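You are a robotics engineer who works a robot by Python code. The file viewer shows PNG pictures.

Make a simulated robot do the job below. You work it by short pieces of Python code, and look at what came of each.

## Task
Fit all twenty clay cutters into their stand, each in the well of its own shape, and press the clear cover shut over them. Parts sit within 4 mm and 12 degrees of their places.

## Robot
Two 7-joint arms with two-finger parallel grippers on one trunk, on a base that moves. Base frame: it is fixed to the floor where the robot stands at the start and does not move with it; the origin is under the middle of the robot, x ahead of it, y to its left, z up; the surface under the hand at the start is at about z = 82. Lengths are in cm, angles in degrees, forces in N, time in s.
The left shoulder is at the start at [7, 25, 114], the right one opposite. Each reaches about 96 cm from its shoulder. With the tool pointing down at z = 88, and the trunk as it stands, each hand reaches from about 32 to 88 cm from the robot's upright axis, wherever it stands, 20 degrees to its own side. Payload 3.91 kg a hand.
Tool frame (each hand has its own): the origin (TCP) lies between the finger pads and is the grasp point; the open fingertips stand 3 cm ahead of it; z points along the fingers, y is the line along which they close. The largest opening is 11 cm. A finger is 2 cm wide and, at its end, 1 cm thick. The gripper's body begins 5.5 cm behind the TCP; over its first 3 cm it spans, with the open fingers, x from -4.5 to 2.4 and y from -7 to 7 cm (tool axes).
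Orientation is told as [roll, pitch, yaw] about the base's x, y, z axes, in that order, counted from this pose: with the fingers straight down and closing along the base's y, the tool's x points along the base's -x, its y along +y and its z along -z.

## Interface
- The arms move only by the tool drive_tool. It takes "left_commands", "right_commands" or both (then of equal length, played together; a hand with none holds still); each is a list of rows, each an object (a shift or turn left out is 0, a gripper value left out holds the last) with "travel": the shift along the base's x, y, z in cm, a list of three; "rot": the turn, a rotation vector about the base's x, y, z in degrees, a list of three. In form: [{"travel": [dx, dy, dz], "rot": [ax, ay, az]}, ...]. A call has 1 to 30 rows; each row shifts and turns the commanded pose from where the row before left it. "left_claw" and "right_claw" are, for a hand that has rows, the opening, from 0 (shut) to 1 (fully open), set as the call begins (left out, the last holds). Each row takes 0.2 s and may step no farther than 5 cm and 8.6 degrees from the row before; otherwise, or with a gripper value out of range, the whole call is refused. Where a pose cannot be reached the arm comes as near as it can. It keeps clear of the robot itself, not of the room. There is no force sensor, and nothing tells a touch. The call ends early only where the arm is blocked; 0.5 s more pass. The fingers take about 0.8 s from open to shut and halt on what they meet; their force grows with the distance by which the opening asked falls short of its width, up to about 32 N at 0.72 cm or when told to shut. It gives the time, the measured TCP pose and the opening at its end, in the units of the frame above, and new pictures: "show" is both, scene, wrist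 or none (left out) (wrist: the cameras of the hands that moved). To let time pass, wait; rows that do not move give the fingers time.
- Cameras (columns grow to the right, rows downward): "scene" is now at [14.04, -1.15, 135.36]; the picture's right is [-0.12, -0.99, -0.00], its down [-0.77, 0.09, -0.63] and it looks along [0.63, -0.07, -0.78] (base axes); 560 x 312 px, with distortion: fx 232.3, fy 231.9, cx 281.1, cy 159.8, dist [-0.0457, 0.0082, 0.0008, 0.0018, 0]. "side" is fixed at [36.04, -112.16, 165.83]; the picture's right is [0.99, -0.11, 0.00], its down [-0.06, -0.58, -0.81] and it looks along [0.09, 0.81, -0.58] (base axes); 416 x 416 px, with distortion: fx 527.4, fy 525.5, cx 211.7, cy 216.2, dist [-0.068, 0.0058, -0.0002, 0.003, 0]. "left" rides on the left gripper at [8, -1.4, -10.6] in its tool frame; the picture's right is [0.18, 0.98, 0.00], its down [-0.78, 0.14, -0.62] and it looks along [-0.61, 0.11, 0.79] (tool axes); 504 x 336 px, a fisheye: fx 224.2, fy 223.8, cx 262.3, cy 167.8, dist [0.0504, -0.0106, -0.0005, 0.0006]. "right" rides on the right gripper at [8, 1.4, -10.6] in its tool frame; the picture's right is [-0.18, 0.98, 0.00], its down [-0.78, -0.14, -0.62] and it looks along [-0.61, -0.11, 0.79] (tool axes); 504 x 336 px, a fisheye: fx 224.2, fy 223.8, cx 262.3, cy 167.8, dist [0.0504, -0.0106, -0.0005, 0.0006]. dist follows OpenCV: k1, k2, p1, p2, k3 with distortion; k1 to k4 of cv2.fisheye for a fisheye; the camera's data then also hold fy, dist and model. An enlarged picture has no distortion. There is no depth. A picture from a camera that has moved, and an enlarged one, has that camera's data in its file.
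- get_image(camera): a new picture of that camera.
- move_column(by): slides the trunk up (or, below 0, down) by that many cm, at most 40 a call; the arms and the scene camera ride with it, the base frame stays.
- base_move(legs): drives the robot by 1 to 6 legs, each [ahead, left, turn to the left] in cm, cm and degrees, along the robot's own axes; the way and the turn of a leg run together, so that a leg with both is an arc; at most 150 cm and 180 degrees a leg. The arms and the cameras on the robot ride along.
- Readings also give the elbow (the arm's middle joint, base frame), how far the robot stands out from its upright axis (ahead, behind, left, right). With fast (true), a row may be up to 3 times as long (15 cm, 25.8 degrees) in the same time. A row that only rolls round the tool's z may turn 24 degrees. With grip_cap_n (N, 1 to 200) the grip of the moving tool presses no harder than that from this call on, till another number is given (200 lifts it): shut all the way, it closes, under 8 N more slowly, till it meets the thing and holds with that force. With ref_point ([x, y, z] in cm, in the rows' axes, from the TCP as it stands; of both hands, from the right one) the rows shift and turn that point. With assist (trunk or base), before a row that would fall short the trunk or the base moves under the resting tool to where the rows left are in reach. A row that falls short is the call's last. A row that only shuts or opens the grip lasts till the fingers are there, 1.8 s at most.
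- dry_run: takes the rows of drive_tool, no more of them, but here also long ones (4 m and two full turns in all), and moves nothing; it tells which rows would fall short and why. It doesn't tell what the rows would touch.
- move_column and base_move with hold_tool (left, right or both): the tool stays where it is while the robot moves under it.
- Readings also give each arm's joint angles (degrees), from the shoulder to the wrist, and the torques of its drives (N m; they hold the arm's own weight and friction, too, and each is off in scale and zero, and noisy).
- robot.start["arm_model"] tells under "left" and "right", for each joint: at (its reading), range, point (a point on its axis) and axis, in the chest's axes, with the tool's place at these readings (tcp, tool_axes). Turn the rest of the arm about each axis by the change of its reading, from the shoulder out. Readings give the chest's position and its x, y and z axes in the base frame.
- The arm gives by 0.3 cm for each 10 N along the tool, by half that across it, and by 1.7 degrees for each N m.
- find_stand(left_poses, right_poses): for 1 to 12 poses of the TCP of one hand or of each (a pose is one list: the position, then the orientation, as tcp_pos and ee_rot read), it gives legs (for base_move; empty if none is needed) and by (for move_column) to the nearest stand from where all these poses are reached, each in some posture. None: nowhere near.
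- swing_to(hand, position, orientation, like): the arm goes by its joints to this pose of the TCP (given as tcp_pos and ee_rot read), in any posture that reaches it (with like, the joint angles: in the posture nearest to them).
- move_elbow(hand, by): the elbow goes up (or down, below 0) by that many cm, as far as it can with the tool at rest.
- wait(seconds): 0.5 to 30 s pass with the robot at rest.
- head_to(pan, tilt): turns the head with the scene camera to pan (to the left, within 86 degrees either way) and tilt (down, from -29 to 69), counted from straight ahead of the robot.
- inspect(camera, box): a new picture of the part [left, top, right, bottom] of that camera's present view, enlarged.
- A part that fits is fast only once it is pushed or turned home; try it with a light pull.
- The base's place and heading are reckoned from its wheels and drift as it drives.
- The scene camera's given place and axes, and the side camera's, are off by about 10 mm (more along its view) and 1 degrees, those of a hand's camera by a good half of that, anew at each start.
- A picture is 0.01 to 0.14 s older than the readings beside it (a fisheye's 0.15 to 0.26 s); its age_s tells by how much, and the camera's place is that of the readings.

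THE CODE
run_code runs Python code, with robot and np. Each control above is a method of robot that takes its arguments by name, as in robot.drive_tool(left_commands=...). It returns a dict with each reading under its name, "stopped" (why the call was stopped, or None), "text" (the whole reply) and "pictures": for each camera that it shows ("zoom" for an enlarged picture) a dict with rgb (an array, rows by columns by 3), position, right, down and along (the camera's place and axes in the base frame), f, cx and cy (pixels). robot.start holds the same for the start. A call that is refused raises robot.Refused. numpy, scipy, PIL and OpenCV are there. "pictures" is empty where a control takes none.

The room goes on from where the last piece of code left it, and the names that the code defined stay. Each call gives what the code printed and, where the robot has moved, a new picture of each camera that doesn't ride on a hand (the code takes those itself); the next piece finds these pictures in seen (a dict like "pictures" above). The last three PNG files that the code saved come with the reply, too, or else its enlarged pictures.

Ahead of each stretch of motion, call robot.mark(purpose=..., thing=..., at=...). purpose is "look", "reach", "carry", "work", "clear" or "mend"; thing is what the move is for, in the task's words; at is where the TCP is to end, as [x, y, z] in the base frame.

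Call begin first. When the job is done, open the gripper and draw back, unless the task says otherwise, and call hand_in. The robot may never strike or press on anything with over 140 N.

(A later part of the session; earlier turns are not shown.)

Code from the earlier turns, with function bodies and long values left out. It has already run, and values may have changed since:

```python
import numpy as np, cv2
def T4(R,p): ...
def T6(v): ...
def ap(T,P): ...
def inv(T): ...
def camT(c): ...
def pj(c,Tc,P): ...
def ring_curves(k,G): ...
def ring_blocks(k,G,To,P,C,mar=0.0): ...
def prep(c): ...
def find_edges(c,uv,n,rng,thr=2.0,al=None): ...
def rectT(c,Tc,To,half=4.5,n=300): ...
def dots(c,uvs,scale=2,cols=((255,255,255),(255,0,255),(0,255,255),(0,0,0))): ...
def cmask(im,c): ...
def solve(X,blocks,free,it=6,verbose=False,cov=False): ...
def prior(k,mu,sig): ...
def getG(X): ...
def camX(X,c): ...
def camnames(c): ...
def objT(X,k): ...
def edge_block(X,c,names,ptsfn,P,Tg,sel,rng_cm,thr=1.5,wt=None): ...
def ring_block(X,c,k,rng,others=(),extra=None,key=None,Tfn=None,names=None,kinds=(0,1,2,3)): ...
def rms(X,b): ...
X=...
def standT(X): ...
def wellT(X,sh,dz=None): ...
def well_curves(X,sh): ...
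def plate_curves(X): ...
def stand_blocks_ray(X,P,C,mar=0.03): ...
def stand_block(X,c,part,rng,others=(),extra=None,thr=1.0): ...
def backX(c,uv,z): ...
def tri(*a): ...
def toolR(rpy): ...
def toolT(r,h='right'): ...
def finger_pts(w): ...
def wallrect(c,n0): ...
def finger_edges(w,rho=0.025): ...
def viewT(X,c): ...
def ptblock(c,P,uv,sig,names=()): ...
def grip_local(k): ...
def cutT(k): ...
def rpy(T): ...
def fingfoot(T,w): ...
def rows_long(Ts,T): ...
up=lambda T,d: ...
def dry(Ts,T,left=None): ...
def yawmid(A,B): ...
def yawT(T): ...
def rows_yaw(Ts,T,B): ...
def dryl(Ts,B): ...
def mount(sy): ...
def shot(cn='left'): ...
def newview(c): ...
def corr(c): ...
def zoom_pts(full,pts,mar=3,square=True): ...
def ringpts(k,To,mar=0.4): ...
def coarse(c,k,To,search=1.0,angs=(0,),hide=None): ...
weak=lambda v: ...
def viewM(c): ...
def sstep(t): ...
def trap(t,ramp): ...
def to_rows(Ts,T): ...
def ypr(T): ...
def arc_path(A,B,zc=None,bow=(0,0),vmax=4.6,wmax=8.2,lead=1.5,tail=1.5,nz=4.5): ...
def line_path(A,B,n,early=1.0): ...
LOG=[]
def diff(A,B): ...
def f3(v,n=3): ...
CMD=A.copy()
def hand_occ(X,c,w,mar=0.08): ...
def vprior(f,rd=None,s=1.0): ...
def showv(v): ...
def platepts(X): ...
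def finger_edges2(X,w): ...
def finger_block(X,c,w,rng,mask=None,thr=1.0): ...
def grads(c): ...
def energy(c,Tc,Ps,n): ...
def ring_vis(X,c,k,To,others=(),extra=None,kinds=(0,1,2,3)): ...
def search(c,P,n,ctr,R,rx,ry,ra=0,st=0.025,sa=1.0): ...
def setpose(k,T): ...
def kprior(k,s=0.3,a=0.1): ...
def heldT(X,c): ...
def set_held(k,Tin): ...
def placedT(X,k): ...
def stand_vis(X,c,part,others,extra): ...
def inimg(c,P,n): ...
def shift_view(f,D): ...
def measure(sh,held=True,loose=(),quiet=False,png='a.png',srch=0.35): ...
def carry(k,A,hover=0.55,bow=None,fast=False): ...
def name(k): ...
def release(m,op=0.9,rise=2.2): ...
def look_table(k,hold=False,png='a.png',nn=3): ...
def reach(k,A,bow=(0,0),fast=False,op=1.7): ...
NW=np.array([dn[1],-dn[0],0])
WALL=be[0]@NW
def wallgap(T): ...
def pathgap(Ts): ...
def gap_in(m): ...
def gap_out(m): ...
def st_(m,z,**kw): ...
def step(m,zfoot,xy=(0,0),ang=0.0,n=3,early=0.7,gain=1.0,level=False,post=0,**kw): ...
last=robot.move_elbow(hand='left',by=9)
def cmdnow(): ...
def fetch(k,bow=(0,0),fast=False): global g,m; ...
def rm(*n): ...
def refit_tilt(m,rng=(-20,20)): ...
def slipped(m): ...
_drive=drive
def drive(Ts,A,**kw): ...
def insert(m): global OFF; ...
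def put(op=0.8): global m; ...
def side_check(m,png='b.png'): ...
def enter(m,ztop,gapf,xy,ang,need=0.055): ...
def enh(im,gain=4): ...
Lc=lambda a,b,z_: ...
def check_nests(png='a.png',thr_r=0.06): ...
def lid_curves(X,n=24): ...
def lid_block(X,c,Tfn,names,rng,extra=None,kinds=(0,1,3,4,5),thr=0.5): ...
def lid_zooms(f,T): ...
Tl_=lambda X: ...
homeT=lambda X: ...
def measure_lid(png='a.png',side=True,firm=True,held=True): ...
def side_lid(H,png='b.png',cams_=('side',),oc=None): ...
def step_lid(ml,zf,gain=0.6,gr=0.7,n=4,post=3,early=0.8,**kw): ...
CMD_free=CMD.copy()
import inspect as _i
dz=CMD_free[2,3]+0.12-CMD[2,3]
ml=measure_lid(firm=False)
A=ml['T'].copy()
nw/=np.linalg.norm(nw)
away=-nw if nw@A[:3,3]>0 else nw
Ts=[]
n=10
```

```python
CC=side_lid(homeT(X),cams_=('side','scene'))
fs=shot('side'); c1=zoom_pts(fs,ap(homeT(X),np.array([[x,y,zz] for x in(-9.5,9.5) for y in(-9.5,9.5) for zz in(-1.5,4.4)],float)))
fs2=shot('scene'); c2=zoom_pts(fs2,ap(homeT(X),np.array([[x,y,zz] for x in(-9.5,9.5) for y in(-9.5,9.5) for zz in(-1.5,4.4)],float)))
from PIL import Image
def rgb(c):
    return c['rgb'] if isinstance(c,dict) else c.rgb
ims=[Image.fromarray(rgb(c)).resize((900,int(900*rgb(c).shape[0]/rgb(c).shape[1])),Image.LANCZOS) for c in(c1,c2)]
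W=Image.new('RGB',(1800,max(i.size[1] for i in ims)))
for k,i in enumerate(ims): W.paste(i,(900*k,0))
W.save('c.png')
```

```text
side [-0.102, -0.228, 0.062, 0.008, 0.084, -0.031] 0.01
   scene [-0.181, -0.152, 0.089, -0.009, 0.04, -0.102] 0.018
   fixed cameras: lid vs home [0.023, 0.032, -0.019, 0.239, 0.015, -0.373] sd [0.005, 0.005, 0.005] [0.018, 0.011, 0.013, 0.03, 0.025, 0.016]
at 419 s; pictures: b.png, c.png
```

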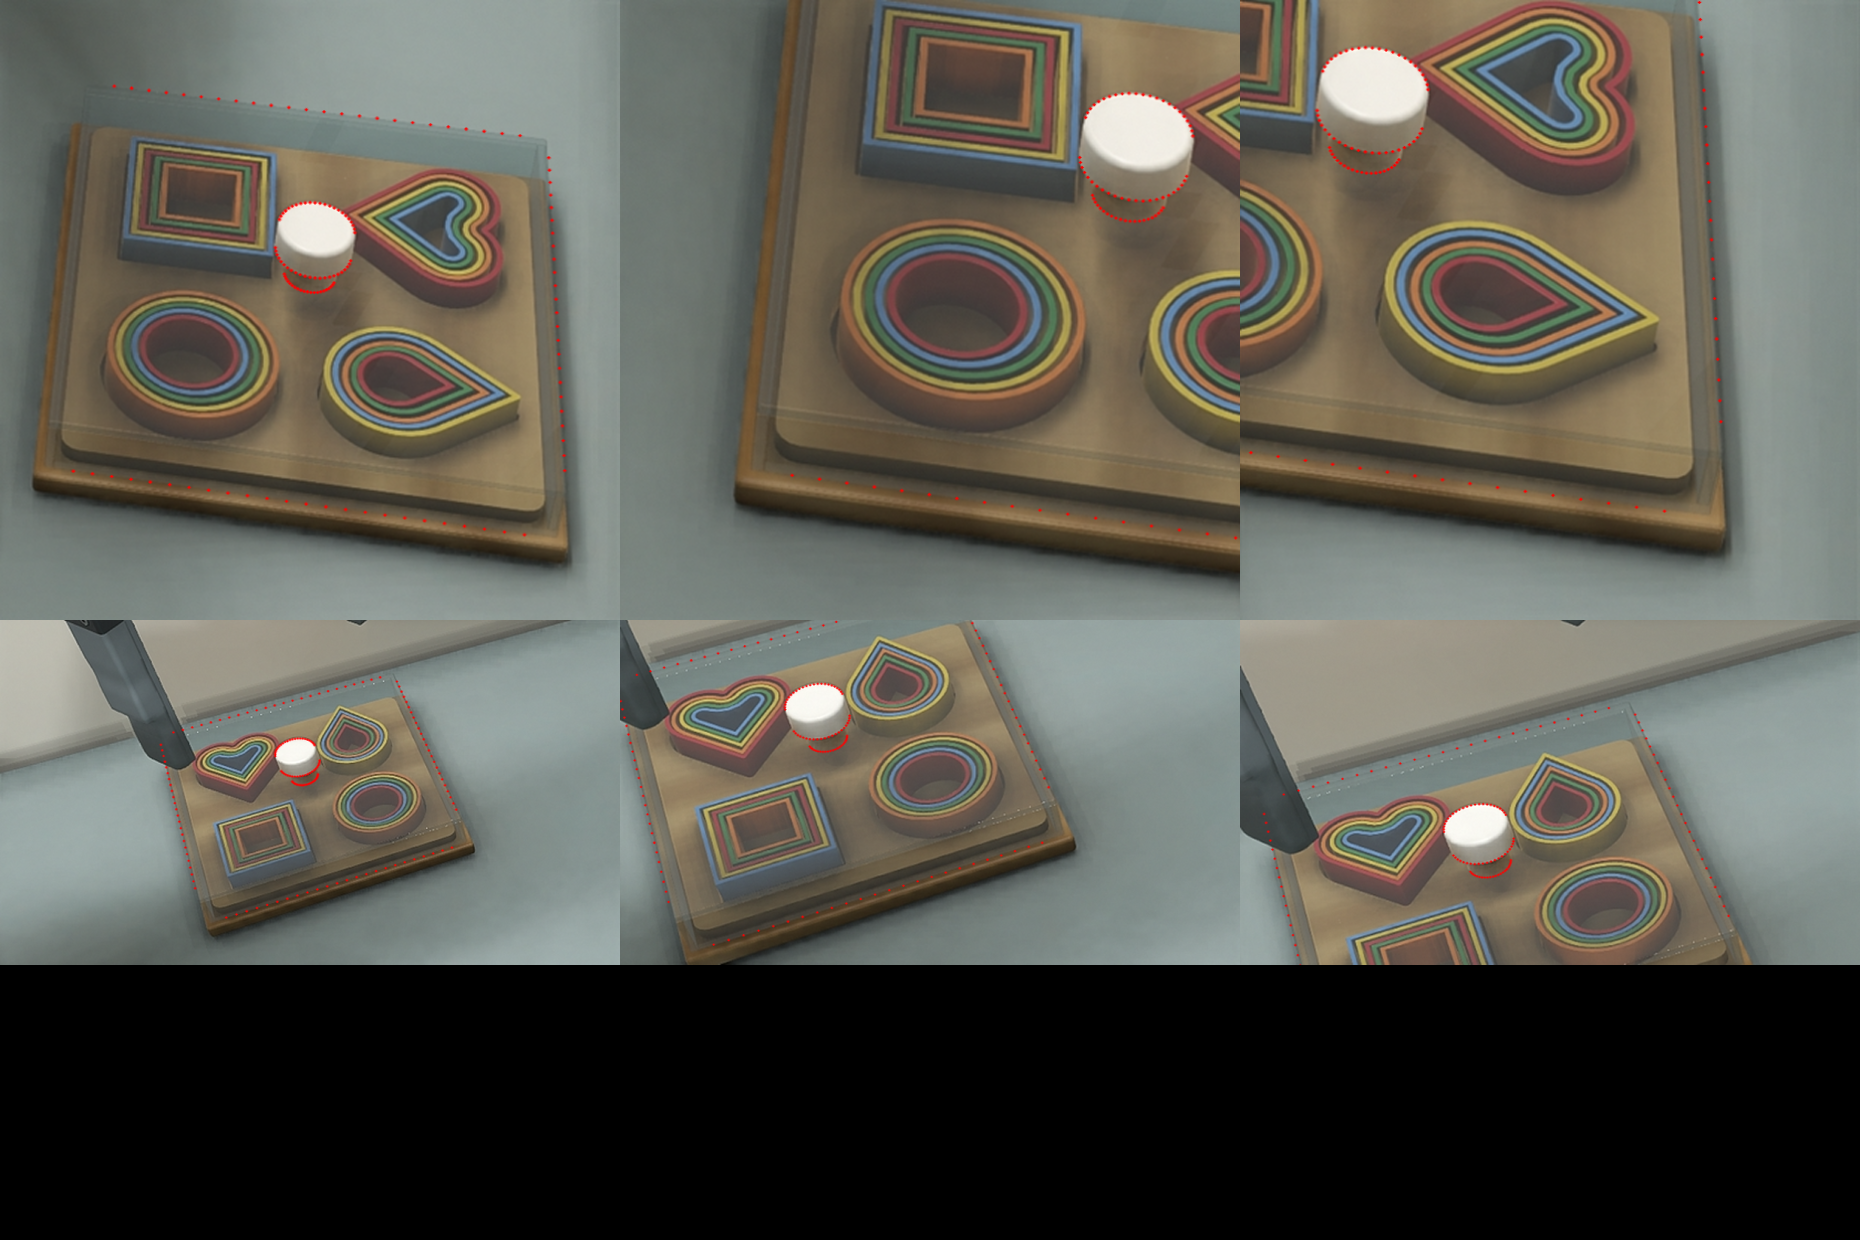

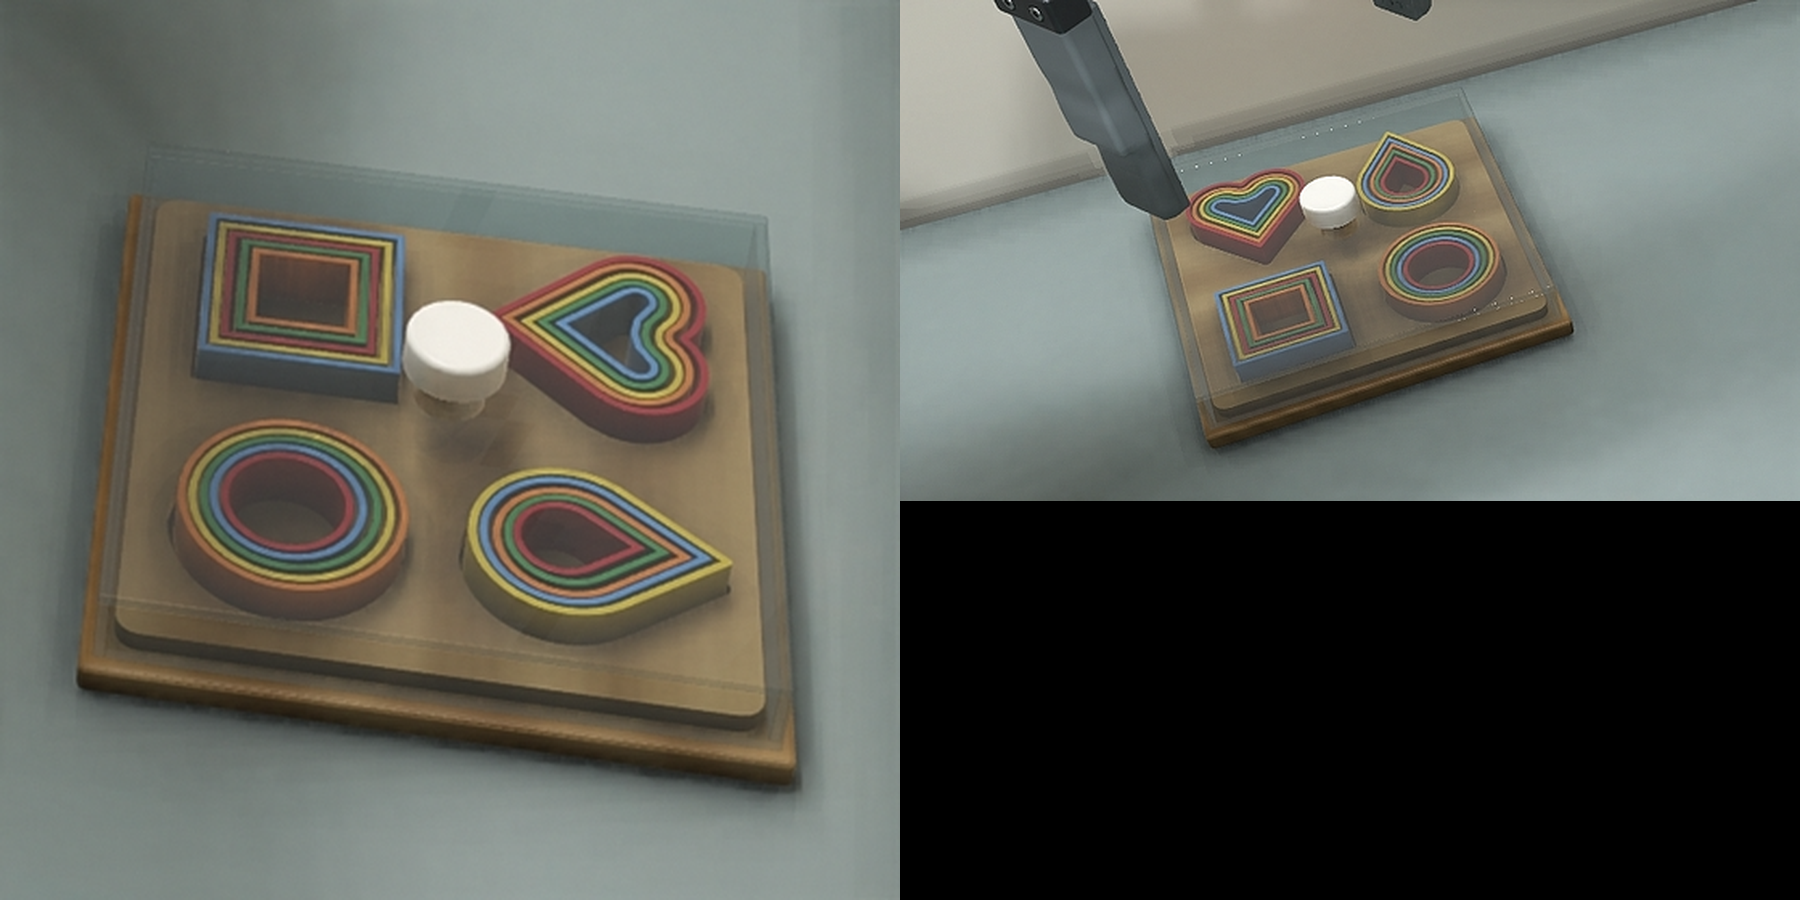

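```python
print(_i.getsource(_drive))
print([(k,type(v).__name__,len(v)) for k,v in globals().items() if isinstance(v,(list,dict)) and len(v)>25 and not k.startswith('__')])
print('CMD',CMD[:3,3],'read',last['left_tcp_pos'])
```

```text
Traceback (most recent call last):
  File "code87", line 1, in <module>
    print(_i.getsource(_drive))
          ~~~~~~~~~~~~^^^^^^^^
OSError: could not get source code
at 419 s; pictures: none, as the robot has not moved
```

```python
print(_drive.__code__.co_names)
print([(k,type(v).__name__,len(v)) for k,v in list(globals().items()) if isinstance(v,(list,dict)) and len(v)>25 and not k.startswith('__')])
print('CMD',CMD[:3,3],'read',last['left_tcp_pos'])
```

```text
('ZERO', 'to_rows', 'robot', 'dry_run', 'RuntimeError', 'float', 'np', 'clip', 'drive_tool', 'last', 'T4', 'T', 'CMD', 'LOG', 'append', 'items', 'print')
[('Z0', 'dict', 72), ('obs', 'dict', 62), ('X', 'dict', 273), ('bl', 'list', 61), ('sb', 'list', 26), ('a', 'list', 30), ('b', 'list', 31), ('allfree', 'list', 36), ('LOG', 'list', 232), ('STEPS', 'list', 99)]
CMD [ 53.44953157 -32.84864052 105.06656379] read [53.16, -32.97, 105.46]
at 419 s; pictures: none, as the robot has not moved
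```

```python
e=LOG[-1]
print(type(e), [ (type(x).__name__, (list(x.keys()) if isinstance(x,dict) else np.shape(x))) for x in (e if isinstance(e,(list,tuple)) else e.values())][:8])
if isinstance(e,dict): print(list(e.keys()))
```

```text
<class 'dict'> [('NoneType', ()), ('float', ()), ('list', (3,)), ('list', (3,)), ('float', ()), ('list', (7,)), ('list', (7,)), ('list', (3,))]
['stopped', 'clock', 'left_tcp_pos', 'left_ee_rot', 'left_grip_width', 'left_joint angles', 'left_joint torques', 'left_elbow', 'right_tcp_pos', 'right_ee_rot', 'right_grip_width', 'right_joint angles', 'right_joint torques', 'right_elbow', "left joints allow a turn about the tool's z of", 'trunk travel left (down, up)', 'robot x, y, heading', 'stands out', 'chest position', 'chest axes', 'head pan, tilt']
at 419 s; pictures: none, as the robot has not moved
```

```python
for e in LOG[-16:]:
    print(e['clock'],e['left_tcp_pos'],e['left_grip_width'],e['left_joint torques'][:4],e['chest position'],e['chest axes'][0][2],e['chest axes'][1][2])
print()
P=np.array([e['left_tcp_pos'] for e in LOG]); Tq=np.array([e['left_joint torques'] for e in LOG]); J=np.array([e['left_joint angles'] for e in LOG])
# small vertical moves: torque jump against direction
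for i in range(1,len(LOG)):
    d=P[i]-P[i-1]
    if np.hypot(*d[:2])<0.6 and d[2]>0.3 and d[2]<8:
        print(i,LOG[i]['clock'],f3(P[i],1),'dz',round(d[2],2),'w',LOG[i-1]['left_grip_width'],LOG[i]['left_grip_width'],'dTq',f3((Tq[i]-Tq[i-1])[:4],1),'dJ',f3((J[i]-J[i-1])[:4],1))
```

```text
391.6 [71.53, -35.24, 87.16] 5.14 [32.2, 0.64, 10.02, -3.06] [-2.84, -11.63, 114.21] -0.0039 0.0006
392.5 [71.72, -35.29, 86.83] 5.14 [33.07, -0.47, 9.5, -2.25] [-2.84, -11.62, 114.21] -0.0039 0.0006
393.1 [71.71, -35.34, 86.84] 5.93 [32.35, -0.66, 9.62, -2.79] [-2.83, -11.63, 114.21] -0.0039 0.0006
394.2 [71.58, -35.31, 89.11] 5.93 [32.07, -0.22, 10.45, -2.37] [-2.84, -11.62, 114.21] -0.0038 0.0006
399.1 [85.4, 18.02, 90.07] 4.76 [18.57, -4.25, 9.54, -3.14] [-2.71, -11.4, 113.77] -0.0029 -0.0009
400.4 [85.41, 18.09, 87.41] 4.76 [20.06, -2.88, 9.44, -2.28] [-2.7, -11.41, 113.77] -0.003 -0.0009
401.2 [85.36, 18.11, 87.46] 2.48 [20.23, -2.14, 8.75, -2.61] [-2.71, -11.41, 113.77] -0.0029 -0.0009
407.1 [66.45, -37.19, 89.7] 2.48 [32.89, 0.26, 11.65, -2.21] [-2.62, -11.78, 114.13] -0.004 0.0006
408.6 [66.59, -37.1, 89.47] 2.48 [33.49, -0.01, 11.87, -2.5] [-2.62, -11.77, 114.13] -0.004 0.0006
409.7 [66.68, -37.12, 89.37] 2.48 [32.45, -0.36, 11.91, -2.18] [-2.62, -11.78, 114.13] -0.004 0.0007
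410.8 [66.67, -37.13, 88.74] 2.48 [32.08, -0.35, 11.37, -3.0] [-2.62, -11.78, 114.13] -0.004 0.0007
412.7 [66.49, -37.1, 88.63] 2.48 [24.28, 0.28, 5.73, -2.01] [-2.96, -11.51, 114.14] -0.0021 0.0009
413.8 [66.48, -37.1, 88.62] 2.48 [14.65, -1.15, -0.37, -1.21] [-3.11, -11.46, 114.18] -0.0008 0.0011
415.2 [66.56, -37.12, 88.71] 2.48 [35.04, 1.1, 13.71, -2.59] [-2.64, -11.56, 114.07] -0.0043 0.0006
415.9 [66.65, -36.95, 88.41] 2.48 [33.32, -1.01, 11.84, -1.88] [-2.64, -11.54, 114.08] -0.0042 0.0005
419.3 [53.16, -32.97, 105.46] 10.99 [25.27, -1.37, 11.44, -3.79] [-2.81, -11.63, 114.01] -0.0034 0.0006

8 17.4 [64.4, -32.4, 88.8] dz 2.09 w 3.66 3.66 dTq [-1.1, -1.1, 0.7, -0.8] dJ [1.5, 0.2, 0.7, 0.3]
18 36.5 [64.0, -32.3, 88.8] dz 2.07 w 4.24 4.24 dTq [1.1, -1.4, 0.4, -0.1] dJ [1.5, 0.4, 0.8, 0.9]
28 53.2 [62.9, -32.0, 89.0] dz 2.16 w 4.85 4.85 dTq [-0.8, 0.5, -1.0, 0.2] dJ [1.6, 0.3, 0.9, 0.9]
38 75.0 [64.1, -32.4, 88.9] dz 2.16 w 5.48 5.48 dTq [-1.1, -1.7, -0.2, -1.3] dJ [2.7, 0.0, -0.6, 0.5]
46 91.0 [63.9, -32.3, 88.9] dz 0.54 w 5.16 5.16 dTq [2.1, 1.1, 0.3, -0.2] dJ [0.6, 0.4, 0.3, 0.5]
60 106.9 [63.9, -32.3, 88.9] dz 2.3 w 5.83 5.83 dTq [0.3, 0.2, 0.2, -0.5] dJ [1.8, 0.7, 0.9, 0.8]
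67 119.7 [61.4, -39.4, 88.8] dz 2.0 w 4.04 4.04 dTq [-0.0, 1.4, 1.5, 0.7] dJ [2.5, 0.1, -0.2, 0.7]
76 136.7 [62.0, -39.7, 88.9] dz 2.23 w 4.63 4.63 dTq [0.3, -0.6, 0.9, -0.8] dJ [1.5, 0.2, 0.8, 0.2]
86 152.6 [61.6, -39.7, 89.2] dz 2.37 w 5.23 5.23 dTq [-1.3, 0.6, -0.4, -0.5] dJ [1.8, 0.4, 1.0, 0.8]
96 171.1 [61.9, -39.8, 89.2] dz 2.61 w 5.84 5.84 dTq [-1.2, -0.8, -1.2, 0.1] dJ [1.8, 0.5, 0.9, 0.9]
107 186.8 [61.8, -39.9, 88.8] dz 2.13 w 6.31 6.31 dTq [-0.6, 0.1, 0.2, 0.8] dJ [1.7, 0.3, 0.8, 0.6]
117 208.3 [68.6, -41.8, 88.8] dz 2.1 w 3.14 3.14 dTq [4.0, 2.4, 1.3, -1.0] dJ [1.6, 0.6, 0.7, 1.1]
130 231.6 [68.3, -41.3, 89.0] dz 2.04 w 3.75 3.75 dTq [0.9, 0.0, 0.6, -0.5] dJ [1.7, 0.6, 0.6, 1.0]
140 248.1 [68.3, -41.5, 89.2] dz 2.25 w 4.34 4.34 dTq [0.0, 0.0, 0.2, -1.1] dJ [1.6, 0.3, 0.6, 0.7]
153 268.9 [68.5, -41.7, 89.0] dz 2.19 w 4.93 4.93 dTq [-0.4, -0.3, 0.2, 0.6] dJ [1.8, 0.5, 0.6, 1.2]
164 290.6 [68.3, -41.5, 88.9] dz 2.19 w 5.45 5.45 dTq [-2.0, 0.1, 0.3, 0.3] dJ [1.9, 0.7, 0.6, 1.3]
172 310.1 [72.1, -35.2, 89.1] dz 2.25 w 3.56 3.56 dTq [0.5, -1.4, -1.0, -1.5] dJ [1.6, 0.3, 0.6, 0.3]
184 327.5 [71.7, -35.2, 89.2] dz 2.31 w 4.16 4.16 dTq [-0.6, 0.1, -0.2, 0.9] dJ [1.8, 0.6, 0.6, 1.0]
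193 347.6 [71.6, -35.3, 89.1] dz 2.24 w 4.78 4.78 dTq [-1.0, -1.4, -0.0, -0.4] dJ [1.8, 0.5, 0.7, 1.0]
205 370.1 [71.7, -35.3, 89.0] dz 2.06 w 5.36 5.36 dTq [-0.9, -0.7, 0.2, 0.1] dJ [1.7, 0.3, 0.6, 0.5]
219 394.2 [71.6, -35.3, 89.1] dz 2.27 w 5.93 5.93 dTq [-0.3, 0.4, 0.8, 0.4] dJ [1.7, 0.6, 0.6, 0.9]
at 419 s; pictures: none, as the robot has not moved
```

Request:
hand_in()

```text
Handed in.
```

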